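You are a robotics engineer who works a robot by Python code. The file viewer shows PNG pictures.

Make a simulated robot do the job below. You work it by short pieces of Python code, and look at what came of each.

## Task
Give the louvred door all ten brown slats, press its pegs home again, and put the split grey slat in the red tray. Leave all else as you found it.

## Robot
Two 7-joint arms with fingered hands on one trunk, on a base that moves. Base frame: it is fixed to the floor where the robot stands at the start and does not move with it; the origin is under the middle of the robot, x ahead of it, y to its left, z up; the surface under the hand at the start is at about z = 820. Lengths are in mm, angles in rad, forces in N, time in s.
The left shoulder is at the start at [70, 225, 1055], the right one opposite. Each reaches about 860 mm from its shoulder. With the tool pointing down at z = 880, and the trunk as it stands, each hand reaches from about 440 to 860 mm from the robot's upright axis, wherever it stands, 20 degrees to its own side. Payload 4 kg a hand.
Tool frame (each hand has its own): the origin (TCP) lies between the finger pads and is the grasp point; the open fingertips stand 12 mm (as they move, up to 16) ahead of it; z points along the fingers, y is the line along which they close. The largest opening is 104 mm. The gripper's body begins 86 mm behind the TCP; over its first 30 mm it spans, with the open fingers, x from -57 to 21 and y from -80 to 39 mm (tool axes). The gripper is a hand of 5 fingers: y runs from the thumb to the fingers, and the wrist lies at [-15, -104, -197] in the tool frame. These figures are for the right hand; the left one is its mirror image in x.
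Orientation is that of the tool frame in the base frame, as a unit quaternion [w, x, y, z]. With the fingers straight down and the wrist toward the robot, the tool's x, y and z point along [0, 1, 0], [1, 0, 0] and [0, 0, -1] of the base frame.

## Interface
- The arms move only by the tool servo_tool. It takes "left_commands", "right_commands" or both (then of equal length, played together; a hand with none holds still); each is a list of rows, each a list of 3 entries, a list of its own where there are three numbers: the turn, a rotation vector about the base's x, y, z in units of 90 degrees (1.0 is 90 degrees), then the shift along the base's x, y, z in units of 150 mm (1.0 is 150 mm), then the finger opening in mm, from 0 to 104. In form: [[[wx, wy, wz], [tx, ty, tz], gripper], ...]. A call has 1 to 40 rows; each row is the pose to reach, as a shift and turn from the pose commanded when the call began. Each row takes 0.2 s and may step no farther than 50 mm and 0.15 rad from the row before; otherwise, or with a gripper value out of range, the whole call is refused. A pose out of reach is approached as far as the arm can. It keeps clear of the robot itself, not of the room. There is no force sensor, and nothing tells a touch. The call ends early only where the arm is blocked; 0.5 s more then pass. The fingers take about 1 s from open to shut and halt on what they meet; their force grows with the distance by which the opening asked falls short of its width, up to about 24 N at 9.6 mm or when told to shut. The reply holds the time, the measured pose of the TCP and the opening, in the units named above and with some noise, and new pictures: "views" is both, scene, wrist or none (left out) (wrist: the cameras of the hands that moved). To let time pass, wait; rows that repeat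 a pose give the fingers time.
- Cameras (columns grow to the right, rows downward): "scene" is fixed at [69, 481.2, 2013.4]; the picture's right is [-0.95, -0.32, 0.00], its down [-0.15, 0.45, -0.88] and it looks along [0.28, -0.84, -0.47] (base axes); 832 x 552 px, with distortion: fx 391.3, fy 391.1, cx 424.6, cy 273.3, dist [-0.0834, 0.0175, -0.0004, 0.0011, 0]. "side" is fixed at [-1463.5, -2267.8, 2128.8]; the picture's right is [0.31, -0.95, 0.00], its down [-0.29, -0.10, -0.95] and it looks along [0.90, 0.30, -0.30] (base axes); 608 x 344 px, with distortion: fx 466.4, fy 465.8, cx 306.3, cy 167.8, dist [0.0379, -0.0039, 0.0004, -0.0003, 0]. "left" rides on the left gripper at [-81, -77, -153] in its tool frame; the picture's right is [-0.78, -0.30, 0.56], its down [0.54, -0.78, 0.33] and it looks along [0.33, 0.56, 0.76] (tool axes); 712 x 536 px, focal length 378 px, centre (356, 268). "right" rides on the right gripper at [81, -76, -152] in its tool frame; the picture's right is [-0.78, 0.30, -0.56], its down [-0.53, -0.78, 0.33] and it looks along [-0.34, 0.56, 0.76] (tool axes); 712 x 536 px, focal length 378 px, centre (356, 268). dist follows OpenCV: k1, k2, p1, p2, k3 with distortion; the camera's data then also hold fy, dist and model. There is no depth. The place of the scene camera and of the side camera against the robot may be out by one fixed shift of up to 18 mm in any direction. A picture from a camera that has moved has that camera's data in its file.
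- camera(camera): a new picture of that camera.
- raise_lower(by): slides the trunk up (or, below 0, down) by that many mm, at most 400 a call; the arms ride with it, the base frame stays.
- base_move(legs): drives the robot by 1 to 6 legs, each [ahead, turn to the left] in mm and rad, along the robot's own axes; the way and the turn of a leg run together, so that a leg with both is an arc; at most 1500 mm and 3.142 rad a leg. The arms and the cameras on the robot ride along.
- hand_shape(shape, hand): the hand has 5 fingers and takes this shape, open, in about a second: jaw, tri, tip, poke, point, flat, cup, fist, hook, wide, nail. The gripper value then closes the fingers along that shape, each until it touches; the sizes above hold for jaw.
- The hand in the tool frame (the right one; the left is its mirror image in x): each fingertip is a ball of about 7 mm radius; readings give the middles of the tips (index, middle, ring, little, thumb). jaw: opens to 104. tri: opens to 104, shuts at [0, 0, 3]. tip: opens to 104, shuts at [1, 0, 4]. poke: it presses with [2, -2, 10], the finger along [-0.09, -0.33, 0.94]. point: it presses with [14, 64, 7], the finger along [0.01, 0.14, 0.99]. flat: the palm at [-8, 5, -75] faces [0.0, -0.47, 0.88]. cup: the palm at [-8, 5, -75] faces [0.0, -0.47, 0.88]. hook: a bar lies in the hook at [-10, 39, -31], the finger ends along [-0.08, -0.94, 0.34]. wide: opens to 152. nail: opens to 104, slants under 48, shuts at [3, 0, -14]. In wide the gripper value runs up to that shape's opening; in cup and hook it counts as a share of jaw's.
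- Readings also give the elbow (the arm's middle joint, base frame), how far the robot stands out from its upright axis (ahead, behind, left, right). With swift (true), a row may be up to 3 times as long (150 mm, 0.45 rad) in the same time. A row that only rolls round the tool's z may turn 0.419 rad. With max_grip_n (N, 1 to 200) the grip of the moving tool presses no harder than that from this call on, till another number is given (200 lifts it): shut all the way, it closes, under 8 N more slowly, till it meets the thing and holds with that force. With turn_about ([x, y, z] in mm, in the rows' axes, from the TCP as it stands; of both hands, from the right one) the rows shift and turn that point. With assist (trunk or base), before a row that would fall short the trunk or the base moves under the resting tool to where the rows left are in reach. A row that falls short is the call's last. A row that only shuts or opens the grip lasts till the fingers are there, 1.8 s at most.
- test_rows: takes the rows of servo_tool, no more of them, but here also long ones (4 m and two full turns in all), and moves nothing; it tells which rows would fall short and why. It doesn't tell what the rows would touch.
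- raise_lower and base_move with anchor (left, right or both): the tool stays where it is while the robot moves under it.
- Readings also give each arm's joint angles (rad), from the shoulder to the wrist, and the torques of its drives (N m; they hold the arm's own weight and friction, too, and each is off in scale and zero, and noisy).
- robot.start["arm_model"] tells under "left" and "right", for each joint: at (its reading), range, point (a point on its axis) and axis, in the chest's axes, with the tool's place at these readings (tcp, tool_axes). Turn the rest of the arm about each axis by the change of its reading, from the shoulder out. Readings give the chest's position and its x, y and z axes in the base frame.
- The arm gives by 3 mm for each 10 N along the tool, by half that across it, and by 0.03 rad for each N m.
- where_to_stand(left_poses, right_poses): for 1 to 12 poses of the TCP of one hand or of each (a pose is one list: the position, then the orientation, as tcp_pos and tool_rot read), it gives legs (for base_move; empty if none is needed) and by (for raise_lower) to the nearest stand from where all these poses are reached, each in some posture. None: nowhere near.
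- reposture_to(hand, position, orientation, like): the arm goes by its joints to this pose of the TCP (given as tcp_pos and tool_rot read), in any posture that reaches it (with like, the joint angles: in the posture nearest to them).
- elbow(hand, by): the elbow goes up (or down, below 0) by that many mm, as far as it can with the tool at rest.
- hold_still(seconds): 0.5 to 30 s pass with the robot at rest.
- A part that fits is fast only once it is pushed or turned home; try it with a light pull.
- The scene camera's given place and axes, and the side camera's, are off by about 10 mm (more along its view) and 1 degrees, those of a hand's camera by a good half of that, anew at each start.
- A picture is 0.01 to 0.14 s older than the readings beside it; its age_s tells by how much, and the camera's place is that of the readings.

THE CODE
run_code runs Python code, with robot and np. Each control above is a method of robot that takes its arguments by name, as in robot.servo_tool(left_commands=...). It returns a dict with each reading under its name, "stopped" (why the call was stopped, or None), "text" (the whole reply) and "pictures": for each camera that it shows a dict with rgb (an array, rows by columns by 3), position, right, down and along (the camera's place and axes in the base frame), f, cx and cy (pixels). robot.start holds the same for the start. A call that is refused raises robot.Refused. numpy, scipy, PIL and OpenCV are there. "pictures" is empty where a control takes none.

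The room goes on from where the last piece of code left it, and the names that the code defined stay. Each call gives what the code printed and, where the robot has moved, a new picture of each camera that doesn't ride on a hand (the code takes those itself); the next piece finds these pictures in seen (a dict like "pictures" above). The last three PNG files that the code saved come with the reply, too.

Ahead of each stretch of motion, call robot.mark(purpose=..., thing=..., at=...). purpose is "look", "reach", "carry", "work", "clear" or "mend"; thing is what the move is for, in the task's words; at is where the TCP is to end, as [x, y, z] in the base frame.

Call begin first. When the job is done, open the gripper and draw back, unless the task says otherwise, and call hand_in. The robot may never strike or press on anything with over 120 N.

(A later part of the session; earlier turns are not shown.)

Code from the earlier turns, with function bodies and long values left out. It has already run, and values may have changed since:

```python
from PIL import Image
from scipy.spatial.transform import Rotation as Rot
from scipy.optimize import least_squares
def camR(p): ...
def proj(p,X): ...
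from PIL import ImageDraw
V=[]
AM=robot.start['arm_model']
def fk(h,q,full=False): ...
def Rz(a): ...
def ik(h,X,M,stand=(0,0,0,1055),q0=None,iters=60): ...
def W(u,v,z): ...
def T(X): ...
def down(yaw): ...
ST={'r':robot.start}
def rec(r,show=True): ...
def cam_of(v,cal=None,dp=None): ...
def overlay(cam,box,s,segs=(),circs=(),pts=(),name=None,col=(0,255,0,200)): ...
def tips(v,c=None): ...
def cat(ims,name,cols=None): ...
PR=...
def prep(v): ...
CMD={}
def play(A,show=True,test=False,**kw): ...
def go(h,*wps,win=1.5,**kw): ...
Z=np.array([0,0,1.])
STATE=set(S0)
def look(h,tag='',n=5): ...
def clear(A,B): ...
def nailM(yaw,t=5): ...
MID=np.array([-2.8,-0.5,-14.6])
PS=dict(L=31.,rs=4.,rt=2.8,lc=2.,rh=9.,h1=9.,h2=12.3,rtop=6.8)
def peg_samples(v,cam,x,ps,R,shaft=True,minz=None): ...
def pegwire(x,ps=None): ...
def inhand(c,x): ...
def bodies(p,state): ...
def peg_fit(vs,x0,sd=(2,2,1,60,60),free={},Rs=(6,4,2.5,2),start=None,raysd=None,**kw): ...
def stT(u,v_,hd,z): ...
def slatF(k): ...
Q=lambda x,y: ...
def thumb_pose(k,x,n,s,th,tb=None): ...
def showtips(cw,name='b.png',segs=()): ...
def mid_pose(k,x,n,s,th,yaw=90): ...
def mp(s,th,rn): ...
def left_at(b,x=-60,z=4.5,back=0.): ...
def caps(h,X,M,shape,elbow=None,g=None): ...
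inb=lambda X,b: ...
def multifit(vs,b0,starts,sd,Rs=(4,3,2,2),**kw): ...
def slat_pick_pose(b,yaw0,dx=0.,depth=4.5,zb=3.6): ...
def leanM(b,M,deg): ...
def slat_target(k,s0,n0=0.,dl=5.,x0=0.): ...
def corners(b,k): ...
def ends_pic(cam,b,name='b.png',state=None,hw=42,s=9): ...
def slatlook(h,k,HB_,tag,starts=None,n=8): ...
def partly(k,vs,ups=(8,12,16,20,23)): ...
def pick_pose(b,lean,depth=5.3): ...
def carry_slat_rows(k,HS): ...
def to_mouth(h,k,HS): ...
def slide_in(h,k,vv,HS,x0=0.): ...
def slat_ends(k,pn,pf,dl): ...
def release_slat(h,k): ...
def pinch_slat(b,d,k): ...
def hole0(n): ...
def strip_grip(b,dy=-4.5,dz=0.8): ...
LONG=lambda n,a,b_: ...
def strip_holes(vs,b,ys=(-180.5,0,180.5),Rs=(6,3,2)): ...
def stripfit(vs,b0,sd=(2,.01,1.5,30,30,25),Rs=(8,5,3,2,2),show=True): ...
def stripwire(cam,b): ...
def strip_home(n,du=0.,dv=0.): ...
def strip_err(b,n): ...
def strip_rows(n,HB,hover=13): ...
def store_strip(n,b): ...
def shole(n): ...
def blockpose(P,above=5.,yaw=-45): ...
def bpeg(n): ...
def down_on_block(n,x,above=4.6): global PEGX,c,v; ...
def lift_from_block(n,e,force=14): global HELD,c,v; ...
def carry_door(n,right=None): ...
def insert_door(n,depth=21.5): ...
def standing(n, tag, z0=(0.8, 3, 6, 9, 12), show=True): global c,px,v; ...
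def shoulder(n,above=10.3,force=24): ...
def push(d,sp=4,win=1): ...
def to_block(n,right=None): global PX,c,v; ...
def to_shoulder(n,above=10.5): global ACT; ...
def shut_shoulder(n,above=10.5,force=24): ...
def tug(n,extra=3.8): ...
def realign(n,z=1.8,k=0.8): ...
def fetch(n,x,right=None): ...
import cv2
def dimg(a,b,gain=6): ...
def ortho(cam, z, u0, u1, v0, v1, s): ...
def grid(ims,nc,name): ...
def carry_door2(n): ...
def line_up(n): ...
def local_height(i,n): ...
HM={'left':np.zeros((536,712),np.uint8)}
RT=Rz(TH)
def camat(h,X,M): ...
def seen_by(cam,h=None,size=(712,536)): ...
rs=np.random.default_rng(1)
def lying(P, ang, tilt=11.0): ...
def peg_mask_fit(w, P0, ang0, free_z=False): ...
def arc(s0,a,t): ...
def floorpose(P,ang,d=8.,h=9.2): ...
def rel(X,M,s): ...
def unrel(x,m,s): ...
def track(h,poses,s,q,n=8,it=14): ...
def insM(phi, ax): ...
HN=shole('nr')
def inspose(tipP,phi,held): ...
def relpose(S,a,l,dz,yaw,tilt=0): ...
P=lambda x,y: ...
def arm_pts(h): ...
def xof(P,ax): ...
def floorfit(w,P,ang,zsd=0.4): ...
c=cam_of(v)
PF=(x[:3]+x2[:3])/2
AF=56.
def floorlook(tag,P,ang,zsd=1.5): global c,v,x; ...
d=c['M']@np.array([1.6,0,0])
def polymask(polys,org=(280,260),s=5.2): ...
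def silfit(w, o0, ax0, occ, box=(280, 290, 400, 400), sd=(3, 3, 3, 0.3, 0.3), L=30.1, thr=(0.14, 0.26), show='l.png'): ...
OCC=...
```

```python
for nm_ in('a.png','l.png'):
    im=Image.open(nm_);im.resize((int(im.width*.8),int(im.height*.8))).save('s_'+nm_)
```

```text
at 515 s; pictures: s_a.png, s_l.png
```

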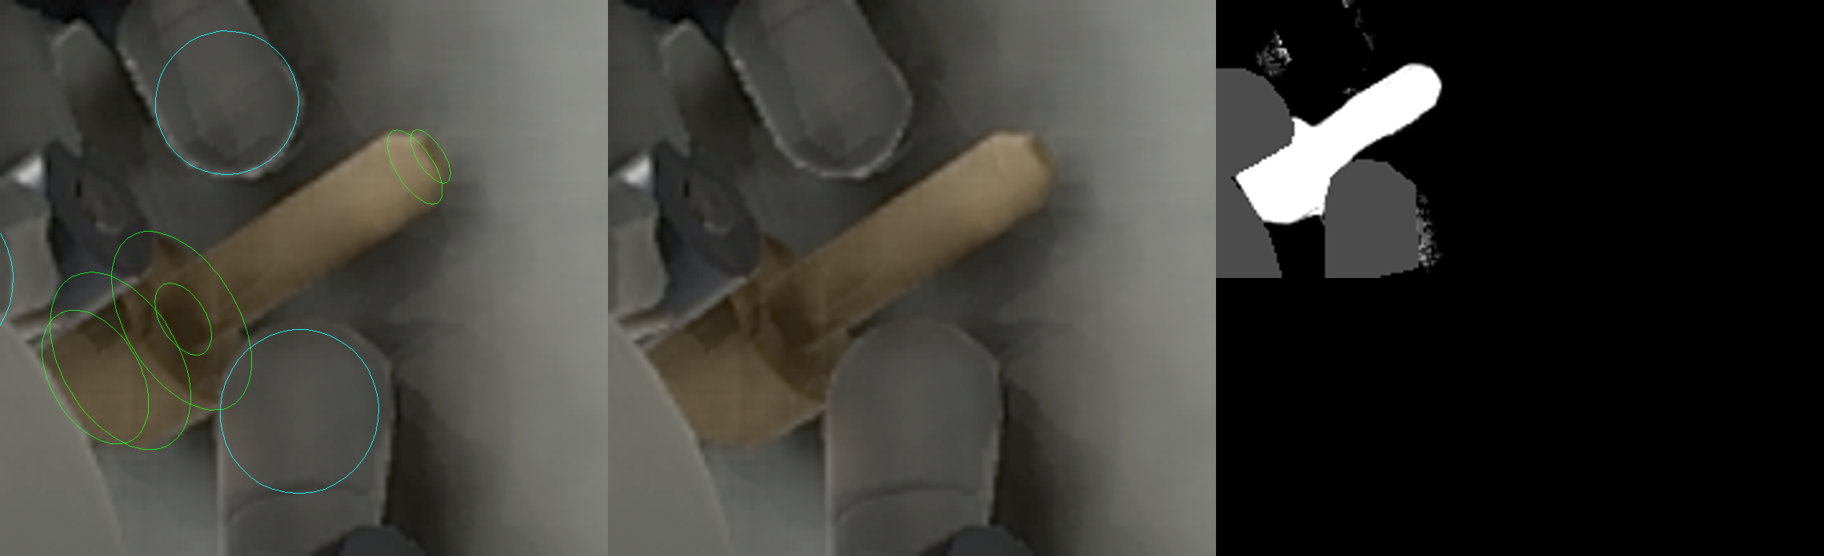

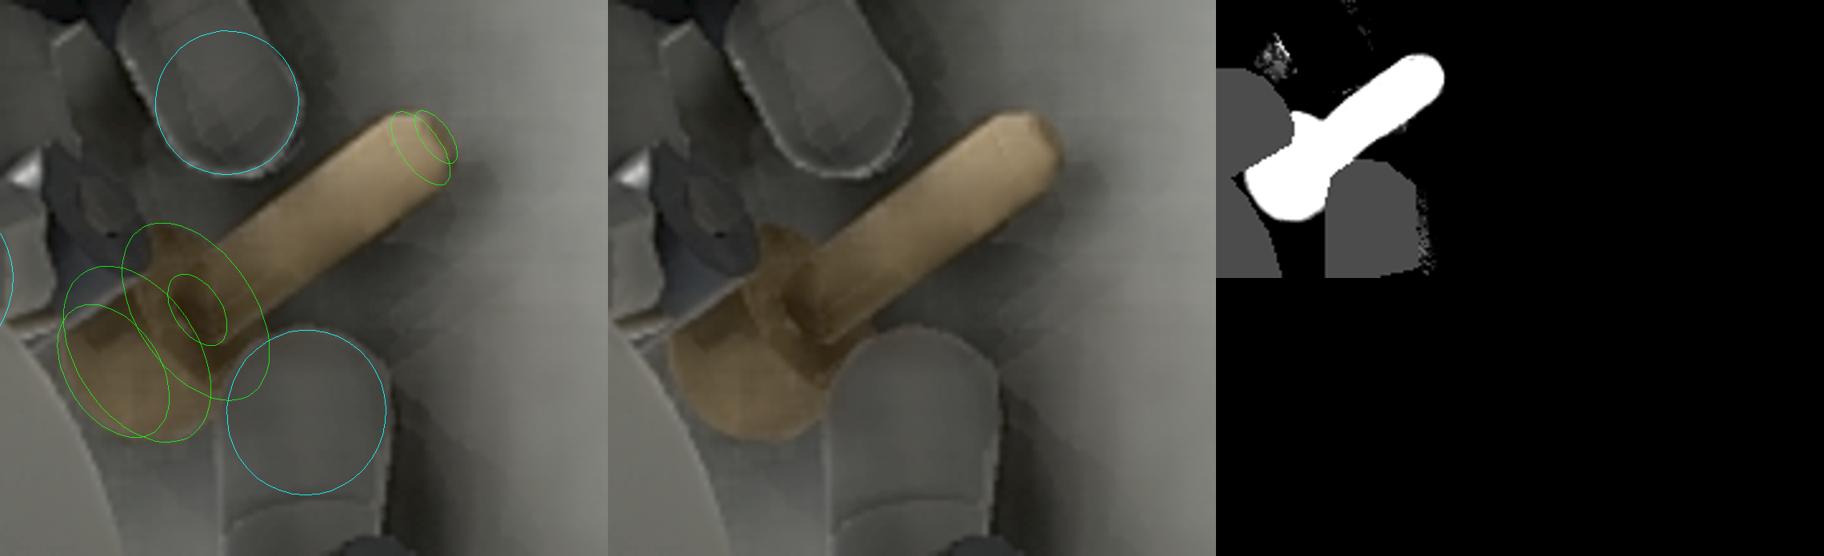

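```python
r=play({'left':np.zeros((1,7))},max_grip_n=5);print(r['left_fingertips'])
v=look('left','shut floor peg',8);c=cam_of(v);g=lambda im:im.point(lambda p:int(255*(p/255)**.6));a_=g(overlay(c,(280,280,420,410),6.5,(),tips(v)))
if 3<r['left_finger_gap']<9:
    r=go('left',(CMD['left'][0]+Z*14,None,0,5),win=1);print(r['left_fingertips'])
    v=look('left','lifted floor peg',8);c=cam_of(v)
cat([a_,g(overlay(c,(280,280,420,410),6.5))],'l.png')
```

```text
t 516.6 left n=1 at [-199.31  327.33   -6.8 ] err [ 0.11  0.55 -0.33] rot [-2.15 -2.57  2.29] gap 3.3 q [ 0.66 -0.02 -1.58  0.9   0.18 -1.52  2.31]
[[-4.7, 6.4, -14.7], [8.0, -3.8, -51.2], [25.4, -6.7, -60.4], [36.1, -7.9, -65.8], [-3.1, -11.7, -15.5]]
t 517.9 left n=4 at [-199.35  327.11    6.6 ] err [ 0.07  0.33 -0.93] rot [-0.55 -1.38  2.27] gap 1.9 q [ 0.68  0.01 -1.6   0.98  0.21 -1.56  2.31]
[[-5.0, 6.4, -13.1], [8.4, -2.5, -56.8], [25.4, -5.8, -63.4], [37.4, -6.3, -69.2], [-2.0, -11.9, -14.9]]
at 518 s; pictures: scene, side, l.png
```

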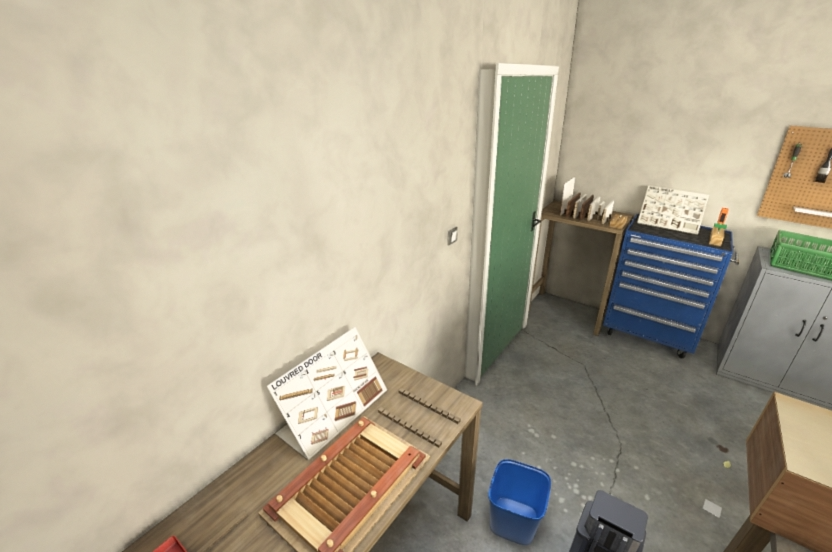

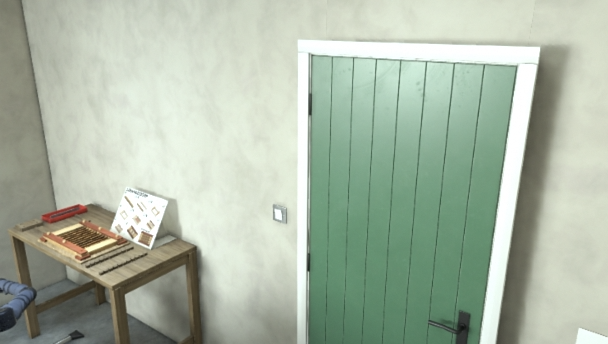

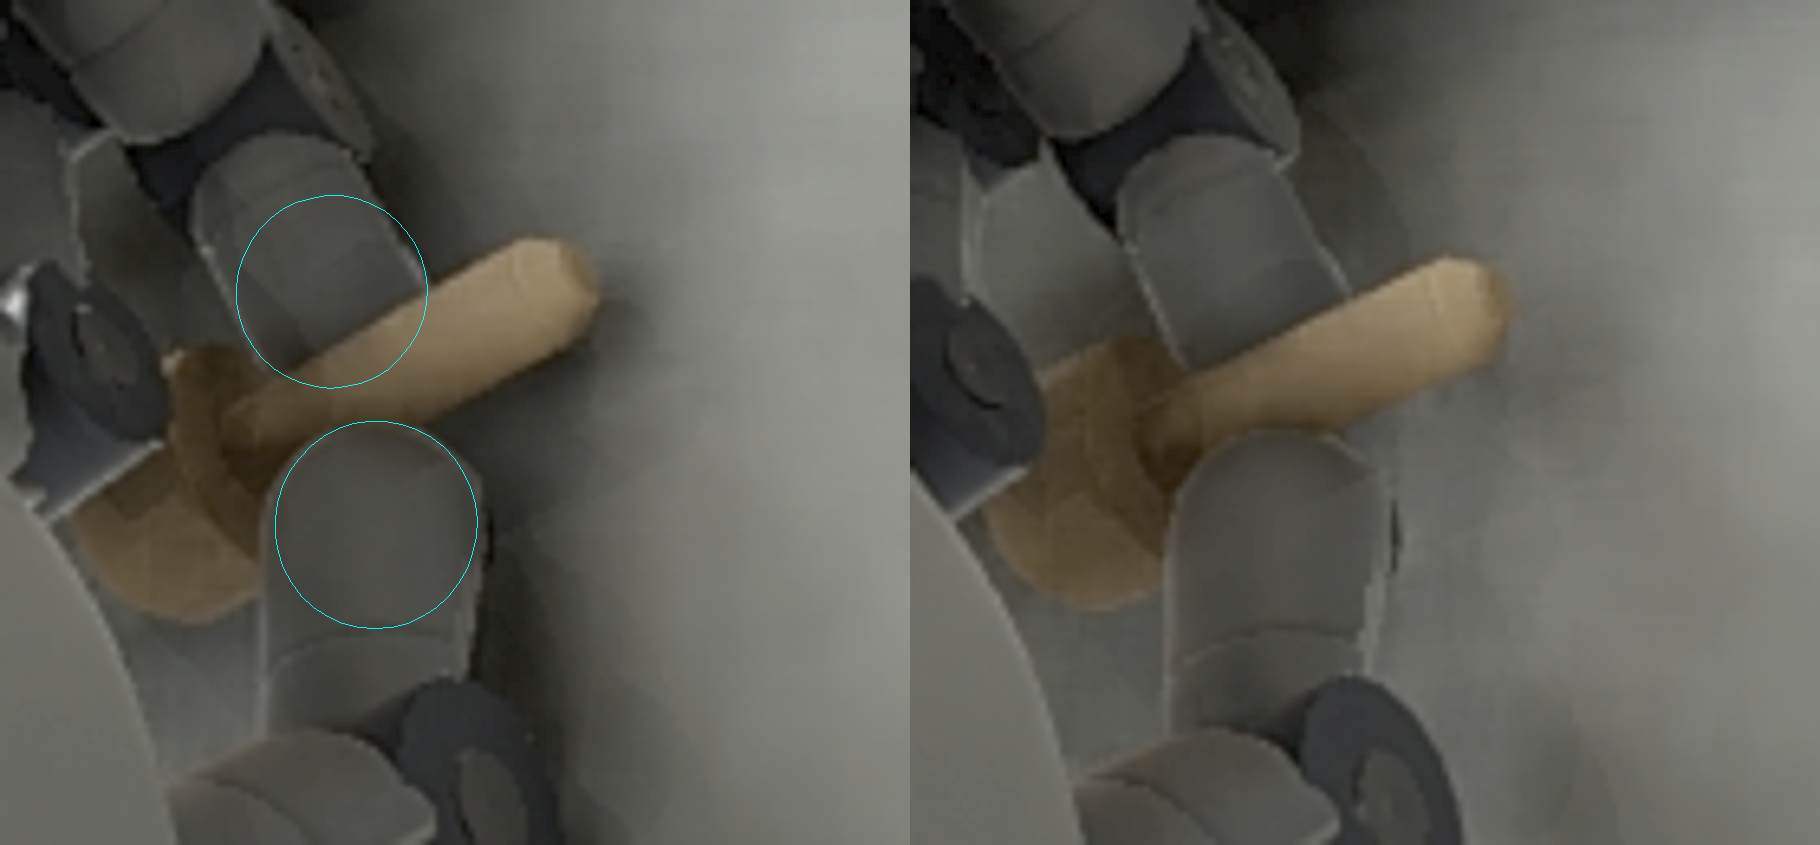

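```python
_ps0=peg_samples
def peg_samples(v,cam,x,ps,R,**kw):
    S=_ps0(v,cam,x,ps,R,**kw)
    if 'occ' in v:
        m=S[3];ok=~v['occ'][np.clip(m[:,1].astype(int),0,535),np.clip(m[:,0].astype(int),0,711)];S=tuple(a[ok] for a in S)
    return S
def bright(w,gain):
    w['rgb0']=w.get('rgb0',w['rgb']);w['rgb']=np.clip(w['rgb0'].astype(np.float32)*gain,0,255).astype(np.uint8);w.pop('lab',None);prep(w)
OCC2=polymask([[(0,270),(60,265),(130,330),(150,420),(140,475),(40,530),(0,500)],[(0,480),(60,540),(130,680),(175,790),(175,845),(0,845)],[(252,560),(265,480),(320,428),(410,428),(478,480),(485,690),(252,740)]],(280,280),6.5)
def handfit(w,o,ax,occ=OCC2,sd=(2,2,2,150,150),Rs=(4,3,2,1.5),show='l.png',box=(280,280,420,410)):
    cw=cam_of(w);w['occ']=occ;prep(w)
    x,ps,sdv,med,SS=peg_fit([w],xof(cw['X']+cw['M']@o,cw['M']@ax),sd=sd,Rs=Rs);o,ax=inhand(cw,x);tp=np.array(w['r']['left_fingertips']);mid=(tp[0]+tp[4])/2
    t=(mid-o)@ax;print('o',o,'ax',np.round(ax,3),'| balls %.1f under the head, shaft off their middle'%-t,o+t*ax-mid,'fit %.2f n %d'%(med,len(SS[0][5])),'sd',sdv[:3])
    if show:
        im=overlay(cw,box,6.5,pegwire(x));d=ImageDraw.Draw(im)
        for p in SS[0][3]: q=(p-box[:2])*6.5;d.ellipse([q[0]-2,q[1]-2,q[0]+2,q[1]+2],fill=(255,0,0))
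        cat([im,overlay(cw,box,6.5)],show)
    return o,ax
print(np.median(v['rgb']));bright(v,1.9);PS['L']=30.1
o,ax=silfit(dict(v,rgb=v['rgb0']),MID+np.array([7,-2,-2.]),[.99,-.1,.1],OCC2,thr=(.17,.3),show=None)
o,ax=handfit(v,o,ax);o,ax=handfit(v,o,ax);print(tips(v)[0],v['r']['left_fingertips'])
```

```text
109.0
underside-pinch [ 7.77 -1.27 -1.51] axis [0.98 0.16 0.07] tip-pinch [-21.86  -6.08  -3.65] cost 11.9
o [  4.33  -2.6  -17.09] ax [0.98 0.15 0.08] | balls 7.5 under the head, shaft off their middle [ 0.46 -0.96 -3.72] fit 0.14 n 136 sd [0.71 0.05 0.73]
o [  4.08  -2.78 -17.44] ax [0.98 0.15 0.09] | balls 7.2 under the head, shaft off their middle [ 0.54 -1.12 -4.07] fit 0.11 n 135 sd [0.71 0.05 0.73]
(array([-94.24, 378.74,  19.79]), 7.0) [[-5.0, 6.4, -13.1], [8.4, -2.5, -56.8], [25.4, -5.8, -63.4], [37.4, -6.3, -69.2], [-2.0, -11.9, -14.9]]
at 518 s; pictures: l.png
```

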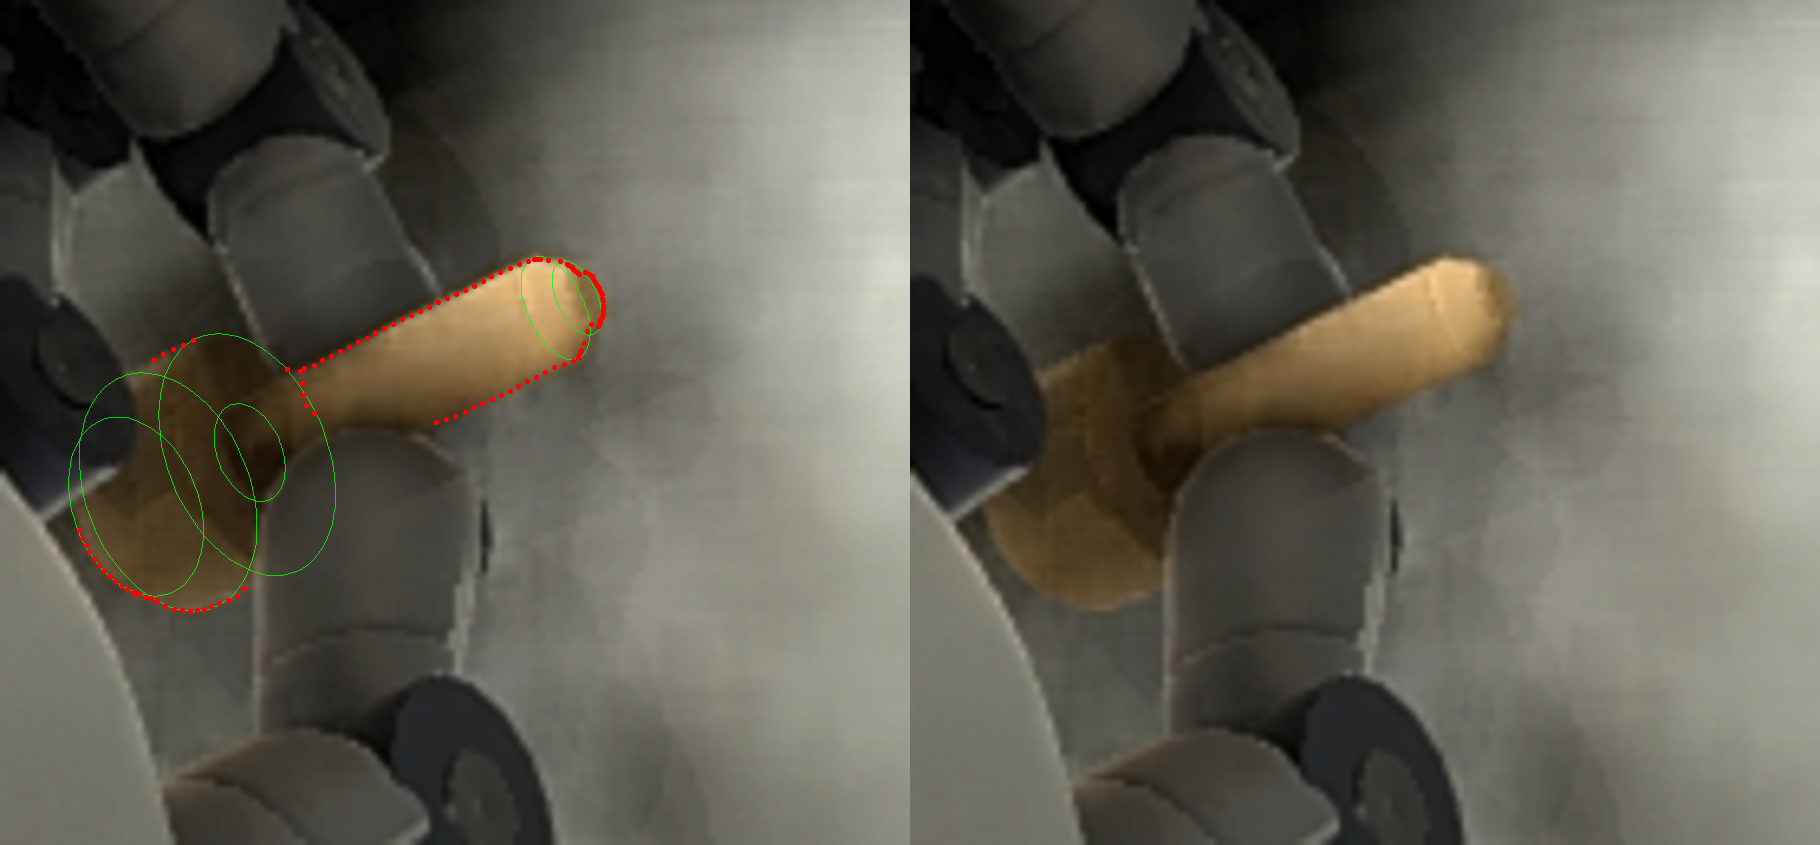

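```python
v0=v;r=rec(robot.hold_still(seconds=4));print(r['left_fingertips'])
v=look('left','held floor peg',8);bright(v,1.9);o1,ax1=handfit(v,o,ax,Rs=(3,2,1.5))
b=(280,280,420,410);Image.fromarray(np.clip(128+3*(v['rgb'].astype(int)-v0['rgb']),0,255).astype(np.uint8)).crop(b).resize((840,780),Image.BICUBIC).save('a.png')
```

```text
t 521.9 stopped None
  left T=[-199.16  327.17    6.5 ] z=[-0.063, 0.041, -0.997] y=[-0.828, 0.555, 0.075] gap 2.1
  right T=[114.87 428.4  378.9 ] z=[-0.36, -0.104, -0.927] y=[-0.925, -0.089, 0.369] gap 80.2
[[-5.0, 6.4, -13.1], [8.4, -2.5, -56.8], [24.5, -4.5, -64.4], [37.4, -6.3, -69.2], [-3.5, -11.1, -14.9]]
o [  3.87  -3.32 -17.34] ax [0.98 0.11 0.15] | balls 7.4 under the head, shaft off their middle [ 0.89 -1.78 -4.46] fit 0.13 n 131 sd [0.76 0.06 0.77]
at 522 s; pictures: scene, side, l.png, a.png
```

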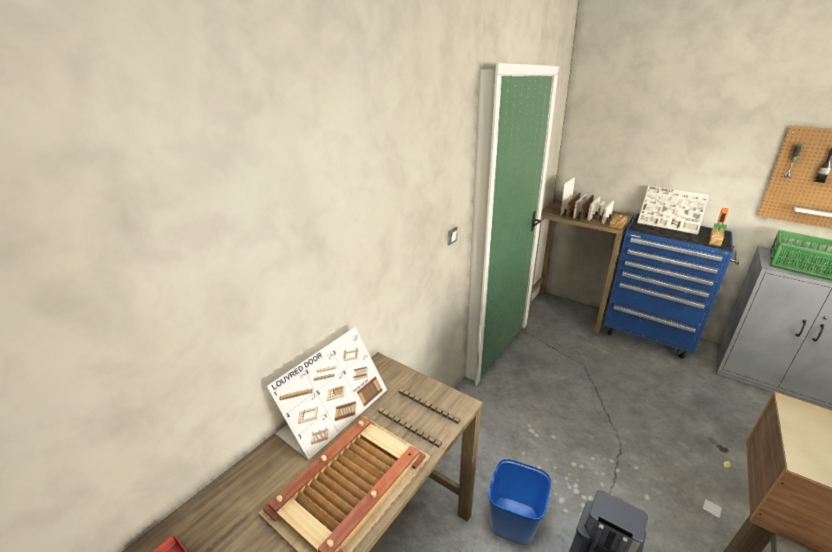

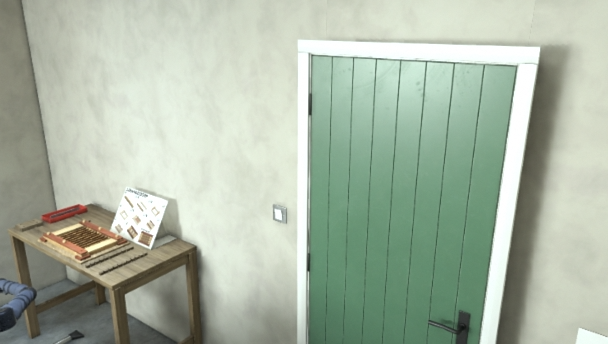

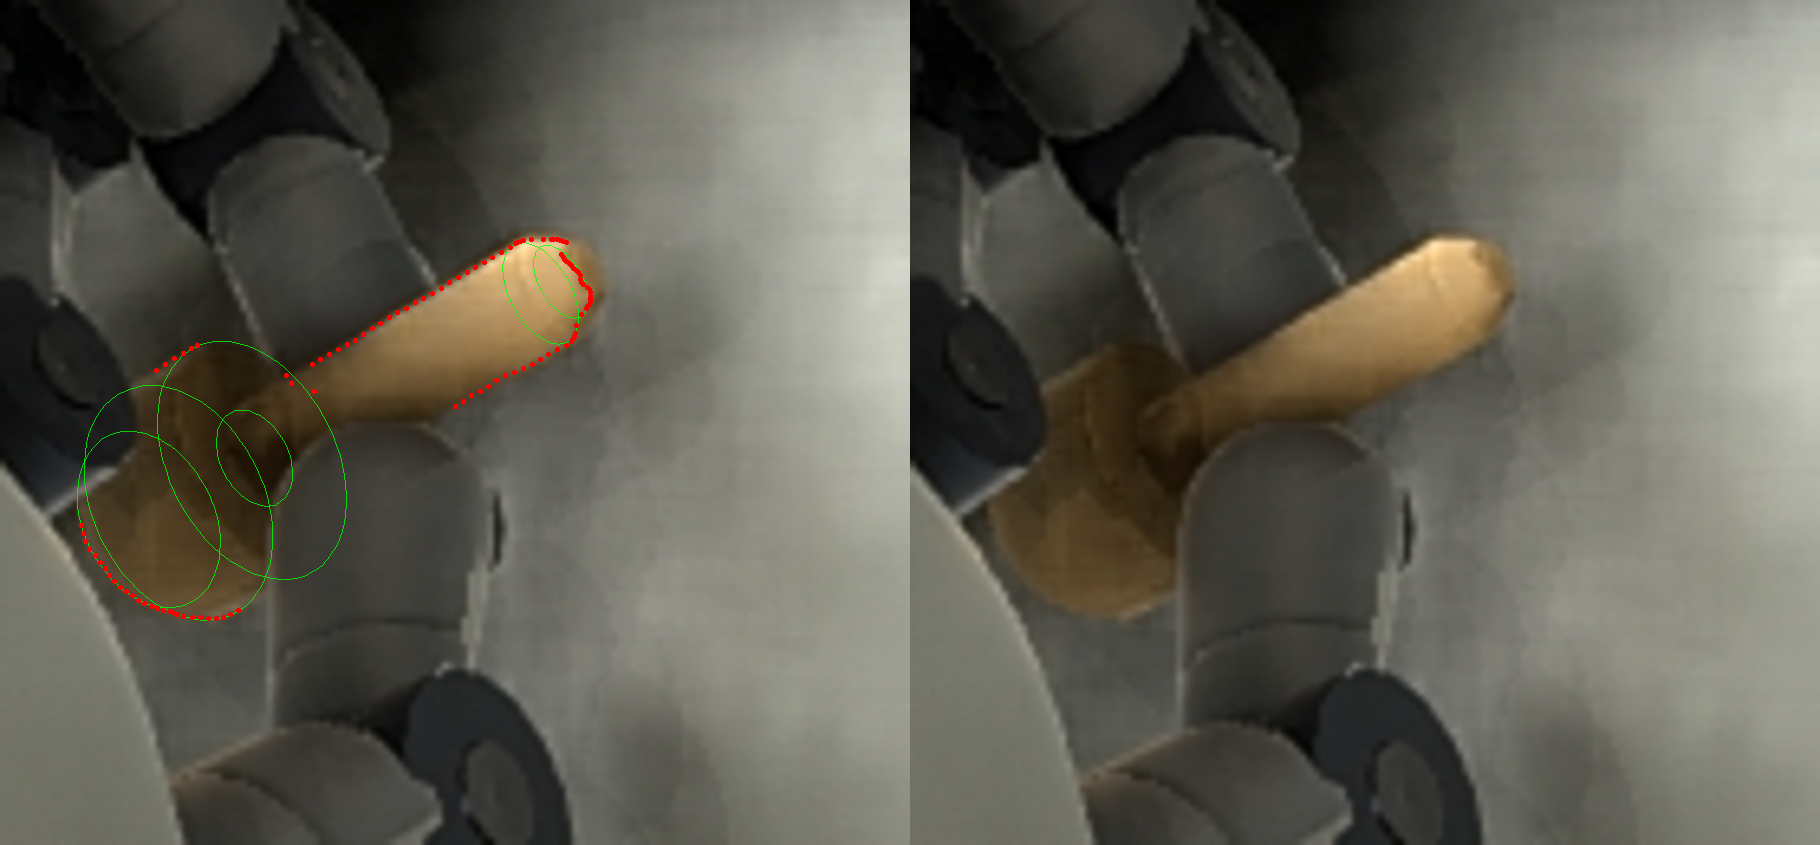

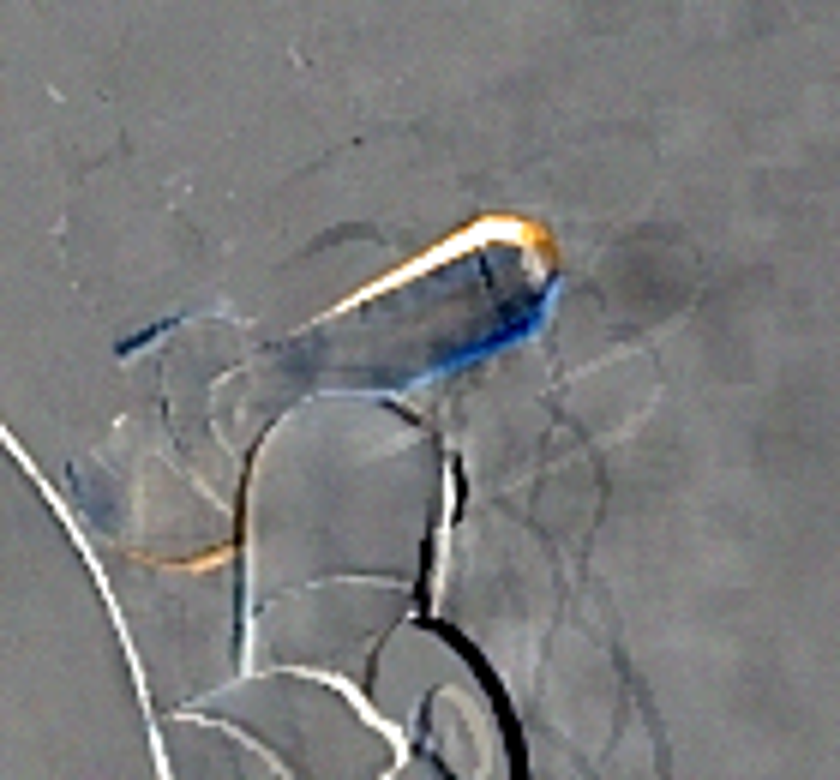

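```python
v0=v;r=rec(robot.hold_still(seconds=6));print(r['left_fingertips'])
v=look('left','held floor peg 2',8);bright(v,1.9);o2,ax2=handfit(v,o,ax,Rs=(3,2,1.5))
Image.fromarray(np.clip(128+3*(v['rgb'].astype(int)-v0['rgb']),0,255).astype(np.uint8)).crop(b).resize((840,780),Image.BICUBIC).save('a.png')
```

```text
t 527.9 stopped None
  left T=[-199.16  327.17    6.5 ] z=[-0.063, 0.041, -0.997] y=[-0.828, 0.555, 0.075] gap 2.1
  right T=[114.87 428.4  378.9 ] z=[-0.36, -0.104, -0.927] y=[-0.925, -0.089, 0.369] gap 80.2
[[-5.0, 6.4, -13.1], [8.4, -2.5, -56.8], [24.5, -4.5, -64.4], [37.4, -6.3, -69.2], [-3.5, -11.1, -14.9]]
o [  3.82  -3.35 -17.37] ax [0.98 0.11 0.15] | balls 7.3 under the head, shaft off their middle [ 0.91 -1.81 -4.49] fit 0.15 n 132 sd [0.76 0.06 0.77]
at 528 s; pictures: scene, side, l.png, a.png
```

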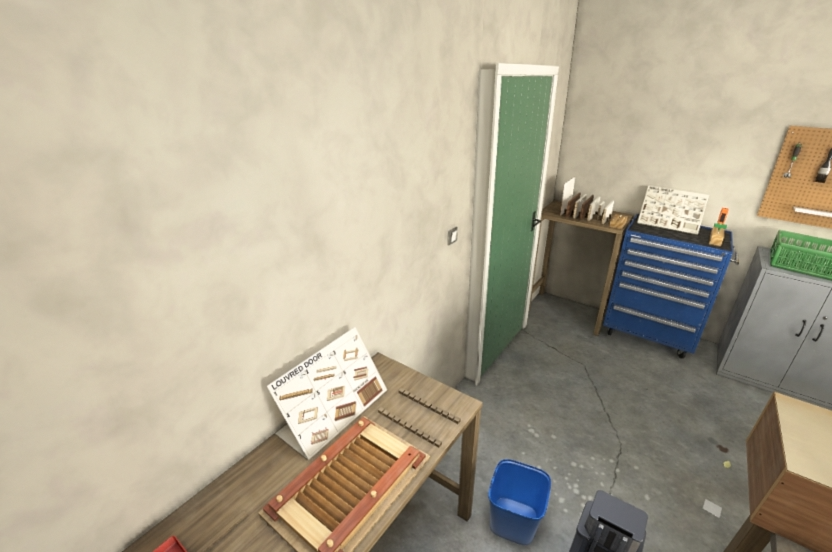

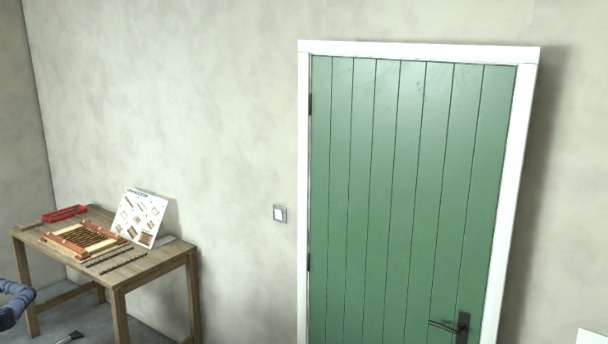

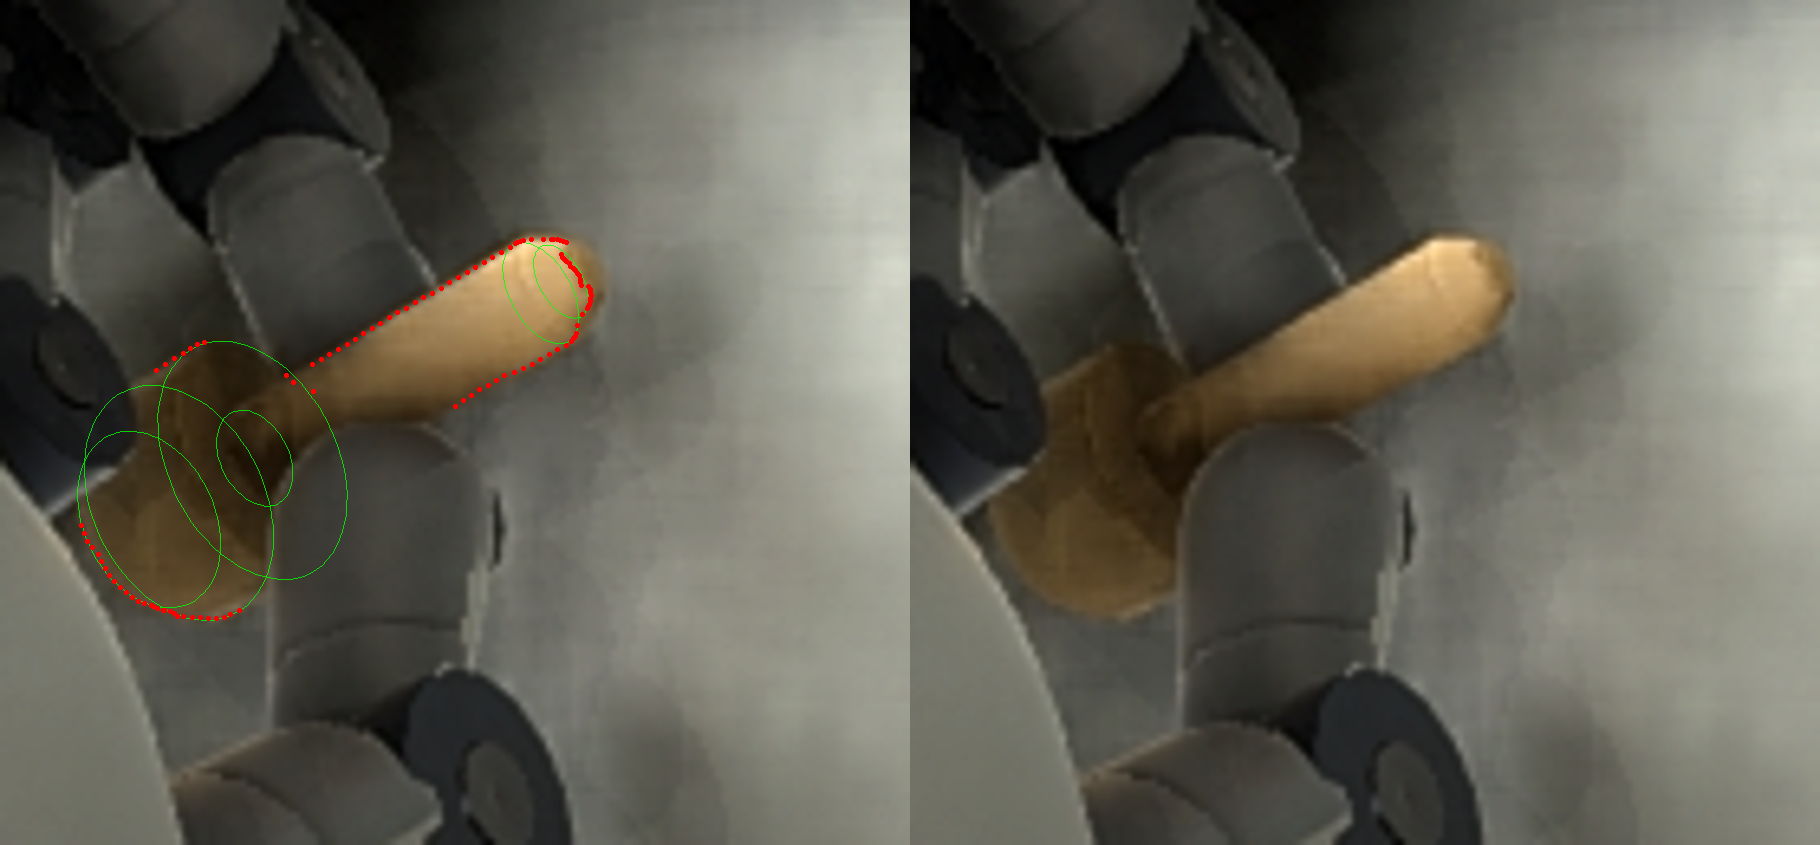

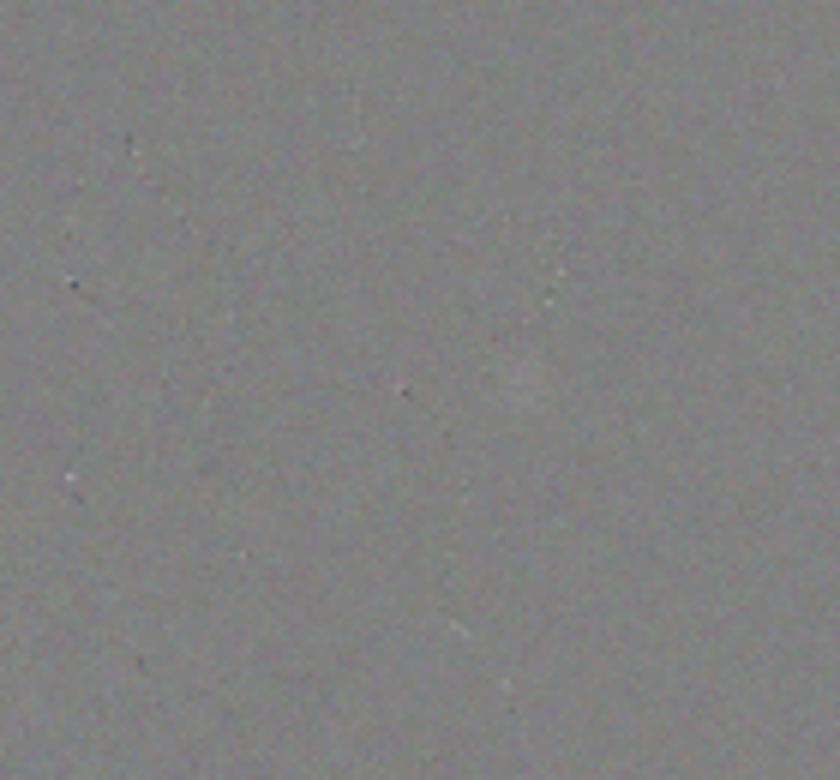

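```python
o_,ax_=silfit(dict(v,rgb=v['rgb0']),o,ax,OCC2,thr=(.17,.3),show=None)
cw=cam_of(v);C_=cw['M'].T@(cw['position']-cw['X']);rayd=(o_-C_)/np.linalg.norm(o_-C_)
HELD2=(np.array([4.9,-2.0,-16.0]),np.array([.99,.10,.09])/np.linalg.norm([.99,.10,.09]))
def fine_caps(X,M):
    C=[((-4,6.4,-13.3),(-4,24,-22),7.5),((-4,24,-22),(-4,42,-38),9.5),((-4,42,-38),(-5,35,-68),11),((-3.3,-11.3,-14.9),(-3.5,-38,-21),8.5),((-3.5,-40,-22),(-5,-45,-60),11.5),((-5,-55,-105),(-5,-45,-60),24),
       ((-2,20,-74),(0,-70,-150),22),((-81,-76,-152),(-88,-88,-168),28),((-85,-82,-160),(-20,-92,-178),10),((15,-104,-197),(15,-104,-197),46)]
    return [(X+M@np.array(a),X+M@np.array(b),r_) for a,b,r_ in C]
B_=bodies(PR,STATE);BOX={k:B_[k] for k in('stripn','stilen','railR','board','stripf')}
BOX['table']=(W(682,0,770),RT,np.array([274,590,50.]));BOX['stop']=(W(452,-192,836),RT,np.array([18,32,7.]))
def box_clear(Cs,boxes=BOX):
    t=np.linspace(0,1,15)[:,None];o=[]
    for i,(a,b,r_) in enumerate(Cs):
        for k,(c_,M,h) in boxes.items():
            p=np.abs((a+t*(b-a)-c_)@M)-h;dd=np.linalg.norm(np.maximum(p,0),axis=1)+np.minimum(p.max(1),0);o.append((round(dd.min()-r_,1),i,k))
    return sorted(o)[:3]
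for phi in(0,20,35,45,55):
    print(phi,[box_clear(fine_caps(*inspose(HN-Z*dp,phi,HELD2))) for dp in(11,)])
qs=np.array([0.8,0.25,-1.55,1.95,-0.6,-1.4,0.1])
for S_ in[(-20,-150,0,1170),(-40,-220,0,1170),(-60,-280,10,1170),(-20,-280,10,1170),(-60,-220,15,1170),(-20,-220,15,1130),(-100,-200,10,1130)]:
    S=stT(*S_);o=[]
    for phi in(35,45,55):
        q,ep,er,mg,el=ik('left',*inspose(HN,phi,HELD2),S,qs,80);o.append('%d: %.2f/%.1f'%(phi,mg,ep))
        if phi==45: qq,ee=q,T(el).round()
    M=nailM(-30,4.5);q,ep,er,mg,el=ik('left',HN+Z*10-M@MID,M,S,[1.17,.36,-1.56,1.93,.54,-1.14,1.06],80)
    print(S_,o,qq,ee,'| press %.2f/%.1f'%(mg,ep),q)
```

```text
underside-pinch [ 6.72 -2.29 -2.06] axis [0.99 0.1  0.1 ] tip-pinch [-23.08  -5.28  -5.06] cost 12.9
0 [[(np.float64(-7.2), 4, 'stripn'), (np.float64(-1.8), 3, 'stripn'), (np.float64(-1.3), 5, 'stripn')]]
20 [[(np.float64(-5.5), 4, 'stripn'), (np.float64(-1.8), 3, 'stripn'), (np.float64(2.0), 4, 'stilen')]]
35 [[(np.float64(-3.2), 4, 'stripn'), (np.float64(-1.3), 3, 'stripn'), (np.float64(2.8), 1, 'stripn')]]
45 [[(np.float64(-0.7), 3, 'stripn'), (np.float64(0.1), 4, 'stripn'), (np.float64(2.8), 1, 'stripn')]]
55 [[(np.float64(-0.3), 3, 'stripn'), (np.float64(2.8), 1, 'stripn'), (np.float64(3.1), 4, 'stripn')]]
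(-20, -150, 0, 1170) ['35: 0.57/0.0', '45: 0.45/0.0', '55: 0.33/0.0'] [ 0.5   0.05 -1.39  1.58 -1.2  -1.53 -0.02] [211.  71. 881.] | press 0.57/0.0 [ 1.15  0.46 -1.49  1.94  0.57 -1.2   1.05]
(-40, -220, 0, 1170) ['35: 0.63/0.0', '45: 0.52/0.0', '55: 0.42/0.0'] [ 0.53  0.25 -1.37  1.72 -1.13 -1.49  0.02] [197.  68. 892.] | press 0.54/0.0 [ 1.16  0.65 -1.47  1.97  0.65 -1.07  0.93]
(-60, -280, 10, 1170) ['35: 0.77/0.0', '45: 0.66/0.0', '55: 0.54/0.0'] [ 0.64  0.25 -1.45  1.67 -1.05 -1.35  0.11] [152.  51. 912.] | press 0.73/0.0 [ 1.21  0.55 -1.49  1.79  0.82 -0.92  0.69]
(-20, -280, 10, 1170) ['35: 0.66/0.0', '45: 0.61/0.0', '55: 0.50/0.0'] [ 0.56  0.29 -1.46  1.78 -1.11 -1.4   0.06] [168.  58. 899.] | press 0.57/0.0 [ 1.18  0.61 -1.49  1.94  0.74 -0.98  0.78]
(-60, -220, 15, 1170) ['35: 0.52/0.0', '45: 0.41/0.0', '55: 0.29/0.0'] [ 0.65  0.   -1.5   1.47 -1.07 -1.33  0.1 ] [148.  49. 908.] | press 0.68/0.0 [ 1.22  0.28 -1.51  1.65  0.78 -0.97  0.72]
(-20, -220, 15, 1130) ['35: 0.56/0.0', '45: 0.45/0.0', '55: 0.33/0.0'] [ 0.61  0.05 -1.48  1.7  -1.07 -1.41 -0.07] [175.  61. 860.] | press 0.66/0.0 [ 1.27  0.34 -1.49  1.85  0.79 -1.09  0.82]
(-100, -200, 10, 1130) ['35: 0.52/0.0', '45: 0.40/0.0', '55: 0.28/0.0'] [ 0.75  0.   -1.44  1.47 -0.96 -1.36  0.04] [157.  54. 891.] | press 0.70/0.0 [ 1.3   0.29 -1.47  1.58  0.88 -1.01  0.7 ]
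at 528 s; pictures: none, as the robot has not moved
```

```python
S2=stT(-14,-179,-15,1170);PHI=50
XI,MI=inspose(HN+Z*3,PHI,HELD2);print(ik('left',XI,MI,S2,qs,80))
Lc=caps('left',XI,MI,'nail',ik('left',XI,MI,S2,qs,80)[4]);Lf=fine_caps(XI,MI)+Lc[:6]+Lc[10:12]
Mp=nailM(-35,4.5);Lp=caps('left',HN+Z*40-Mp@MID,Mp,'nail');Lu=caps('left',XI+Z*40,MI,'nail')
BOXR=dict(door=(W(587,2,850),RT,np.array([135,215,30.])),table=BOX['table'],sheet=(W(850,-192,980),RT,np.array([85,225,170.])))
qr=np.array(ST['r']['right_joint angles']);lo,hi=np.array(AM['right']['range']).T;B2=Rz(S2[2]);c2=np.array([S2[0],S2[1],S2[3]]);out=[]
def sight(C,P,Cs):
    t=np.linspace(0,1,60)[:,None]**2;pts=P+t*(C-P);s=np.linspace(0,1,9)[:,None]
    return min(np.linalg.norm(pts[:,None]-(a+s*(b-a))[None],axis=2).min()-r_ for a,b,r_ in Cs)
for i in range(30000):
    q=np.clip(qr+rs.normal(0,1,7)*np.array([.3,.35,.3,.4,.5,.4,.6]),lo+.15,hi-.15);x_,m_=fk('right',q);X=B2@x_+c2;M=B2@m_;t=RT.T@X
    if not(895<t[2]<1050 and 480<t[0]<730 and -330<t[1]<60): continue
    cm=camat('right',X,M);uv=proj(cm,HN)
    if not(40<uv[0]<670 and 40<uv[1]<500) or cv2.dilate(HM['right'],np.ones((41,41),np.uint8))[int(uv[1]),int(uv[0])]: continue
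    w=cm['position']-HN;dist=np.linalg.norm(w)
    if dist>380: continue
    sg=min(sight(cm['position'],HN,Lf),sight(cm['position'],HN+Z*6,Lf))
    if sg<3: continue
    Rc=caps('right',X,M,'jaw');bc=box_clear(Rc,BOXR)[0][0];hc=min(clear(Rc,L_)[0] for L_ in(Lc,Lu))
    if bc<25 or hc<45: continue
    out.append((dist+60*np.abs(q-qr).max(),dist,q,X,M,uv,sg,bc,hc,clear(Rc,Lp)[0],T(w)))
out.sort(key=lambda t:t[0]);print(len(out))
for s,dist,q,X,M,uv,sg,bc,hc,pc,w in out[:10]: print('d %.0f az %.0f el %.0f'%(dist,np.degrees(np.arctan2(w[1],w[0])),np.degrees(np.arcsin(w[2]/dist))),q,T(X).round(),uv.round(),'sight %.0f room %.0f hands %.0f press %.0f'%(sg,bc,hc,pc))
```

```text
(array([ 0.28,  0.24, -1.11,  1.8 , -1.35, -1.61, -0.12]), np.float64(0.020923916000120335), np.float64(6.696290078122553e-05), np.float64(0.3962876231109327), array([227.93, -13.19, 859.98]))
0
at 528 s; pictures: none, as the robot has not moved
```

```python
HMd=cv2.dilate(HM['right'],np.ones((31,31),np.uint8))
print('free sight lines (az, el -> room)')
for el_ in(20,30,40,50,60):
    print(el_,[int(min(sight(HN+300*W(np.cos(np.radians(az))*np.cos(np.radians(el_)),np.sin(np.radians(az))*np.cos(np.radians(el_)),np.sin(np.radians(el_))),HN+Z*k_,Lf) for k_ in(0,5))) for az in range(-90,61,15)])
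out=[];cnt=np.zeros(6,int)
for i in range(60000):
    X=W(rs.uniform(500,730),rs.uniform(-380,0),rs.uniform(895,1060));M=Rot.from_rotvec(rs.normal(0,.4,3)*np.array([1,1,0])).as_matrix()@down(rs.uniform(60,170))
    cm=camat('right',X,M);w=cm['position']-HN;dist=np.linalg.norm(w)
    if dist>400: continue
    uv=proj(cm,HN);cnt[0]+=1
    if not(30<uv[0]<680 and 30<uv[1]<505) or HMd[int(uv[1]),int(uv[0])]: continue
    cnt[1]+=1
    if i%3: continue
    sg=min(sight(cm['position'],HN,Lf),sight(cm['position'],HN+Z*5,Lf))
    if sg<2.5: continue
    cnt[2]+=1;Rc=caps('right',X,M,'jaw');bc=box_clear(Rc,BOXR)[0][0]
    if bc<20: continue
    cnt[3]+=1;hc=min(clear(Rc,L_)[0] for L_ in(Lc,Lu))
    if hc<40: continue
    cnt[4]+=1;q,ep,er,mg,el=ik('right',X,M,S2,qr,40)
    if ep>1 or mg<0.12: continue
    cnt[5]+=1;out.append((dist+40*np.abs(q-qr).max(),dist,q,X,M,uv,sg,bc,hc,clear(Rc,Lp)[0],T(w),T(el)))
    if cnt[5]>60: break
out.sort(key=lambda t:t[0]);print(i,cnt)
for s,dist,q,X,M,uv,sg,bc,hc,pc,w,el in out[:10]: print('d %.0f az %.0f el %.0f'%(dist,np.degrees(np.arctan2(w[1],w[0])),np.degrees(np.arcsin(w[2]/dist))),q,T(X).round(),uv.round(),'sight %.0f room %.0f hands %.0f press %.0f'%(sg,bc,hc,pc),el.round())
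```

```text
free sight lines (az, el -> room)
20 [-8, -7, -4, 2, 5, 8, 9, 10, 11, 11, 10]
30 [-5, -7, -8, -3, 2, 5, 6, 7, 9, 9, 8]
40 [-7, 0, -7, -6, 0, 1, 2, 4, 6, 7, 6]
50 [-9, -2, -3, -6, -4, -1, 0, 1, 3, 5, 4]
60 [-8, -3, -1, -5, -6, -5, -3, 0, 1, 3, 2]
59999 [48496 27302   739   159   119    53]
d 212 az -103 el 79 [ 1.48 -0.09 -1.56  0.97  1.68 -1.04 -0.76] [ 583. -168.  918.] [114. 258.] sight 3 room 22 hands 46 press 23 [ 323. -449. 1140.]
d 209 az -143 el 69 [ 1.54  0.11 -1.65  1.41  1.45 -0.65 -0.44] [ 570. -153.  954.] [ 62. 317.] sight 3 room 57 hands 42 press 11 [ 310. -516. 1159.]
d 233 az -104 el 78 [ 1.47 -0.12 -1.5   0.94  1.79 -1.17 -0.95] [ 558. -154.  931.] [159. 289.] sight 3 room 36 hands 48 press 13 [ 323. -440. 1139.]
d 237 az -96 el 75 [ 1.4   0.1  -1.46  1.14  1.86 -0.7  -0.51] [ 594. -152.  963.] [ 36. 478.] sight 3 room 62 hands 61 press 37 [ 307. -511. 1115.]
d 251 az -104 el 75 [ 1.55 -0.14 -1.53  1.02  1.71 -1.27 -1.26] [ 555. -164.  950.] [215. 203.] sight 3 room 50 hands 48 press -6 [ 325. -435. 1163.]
d 252 az -100 el 75 [ 1.4   0.07 -1.42  1.12  1.89 -0.86 -0.6 ] [ 572. -149.  968.] [ 98. 442.] sight 3 room 67 hands 61 press 23 [ 310. -502. 1118.]
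d 261 az -109 el 76 [ 1.47  0.04 -1.43  1.15  1.83 -0.9  -0.77] [ 575. -146.  989.] [ 47. 376.] sight 3 room 90 hands 77 press 34 [ 315. -495. 1141.]
d 262 az -108 el 79 [ 1.64 -0.05 -1.6   1.09  1.54 -1.08 -0.67] [ 605. -204.  986.] [ 80. 143.] sight 3 room 86 hands 94 press 60 [ 321. -464. 1194.]
d 232 az -162 el 59 [ 1.64  0.11 -1.66  1.76  0.71 -1.16 -0.05] [ 556. -207. 1020.] [74. 80.] sight 3 room 119 hands 55 press -21 [ 309. -517. 1192.]
d 255 az -153 el 63 [ 1.69  0.15 -1.65  1.67  1.04 -0.92 -0.22] [ 555. -190. 1017.] [ 77. 163.] sight 3 room 118 hands 64 press 12 [ 303. -529. 1207.]
at 528 s; pictures: none, as the robot has not moved
```

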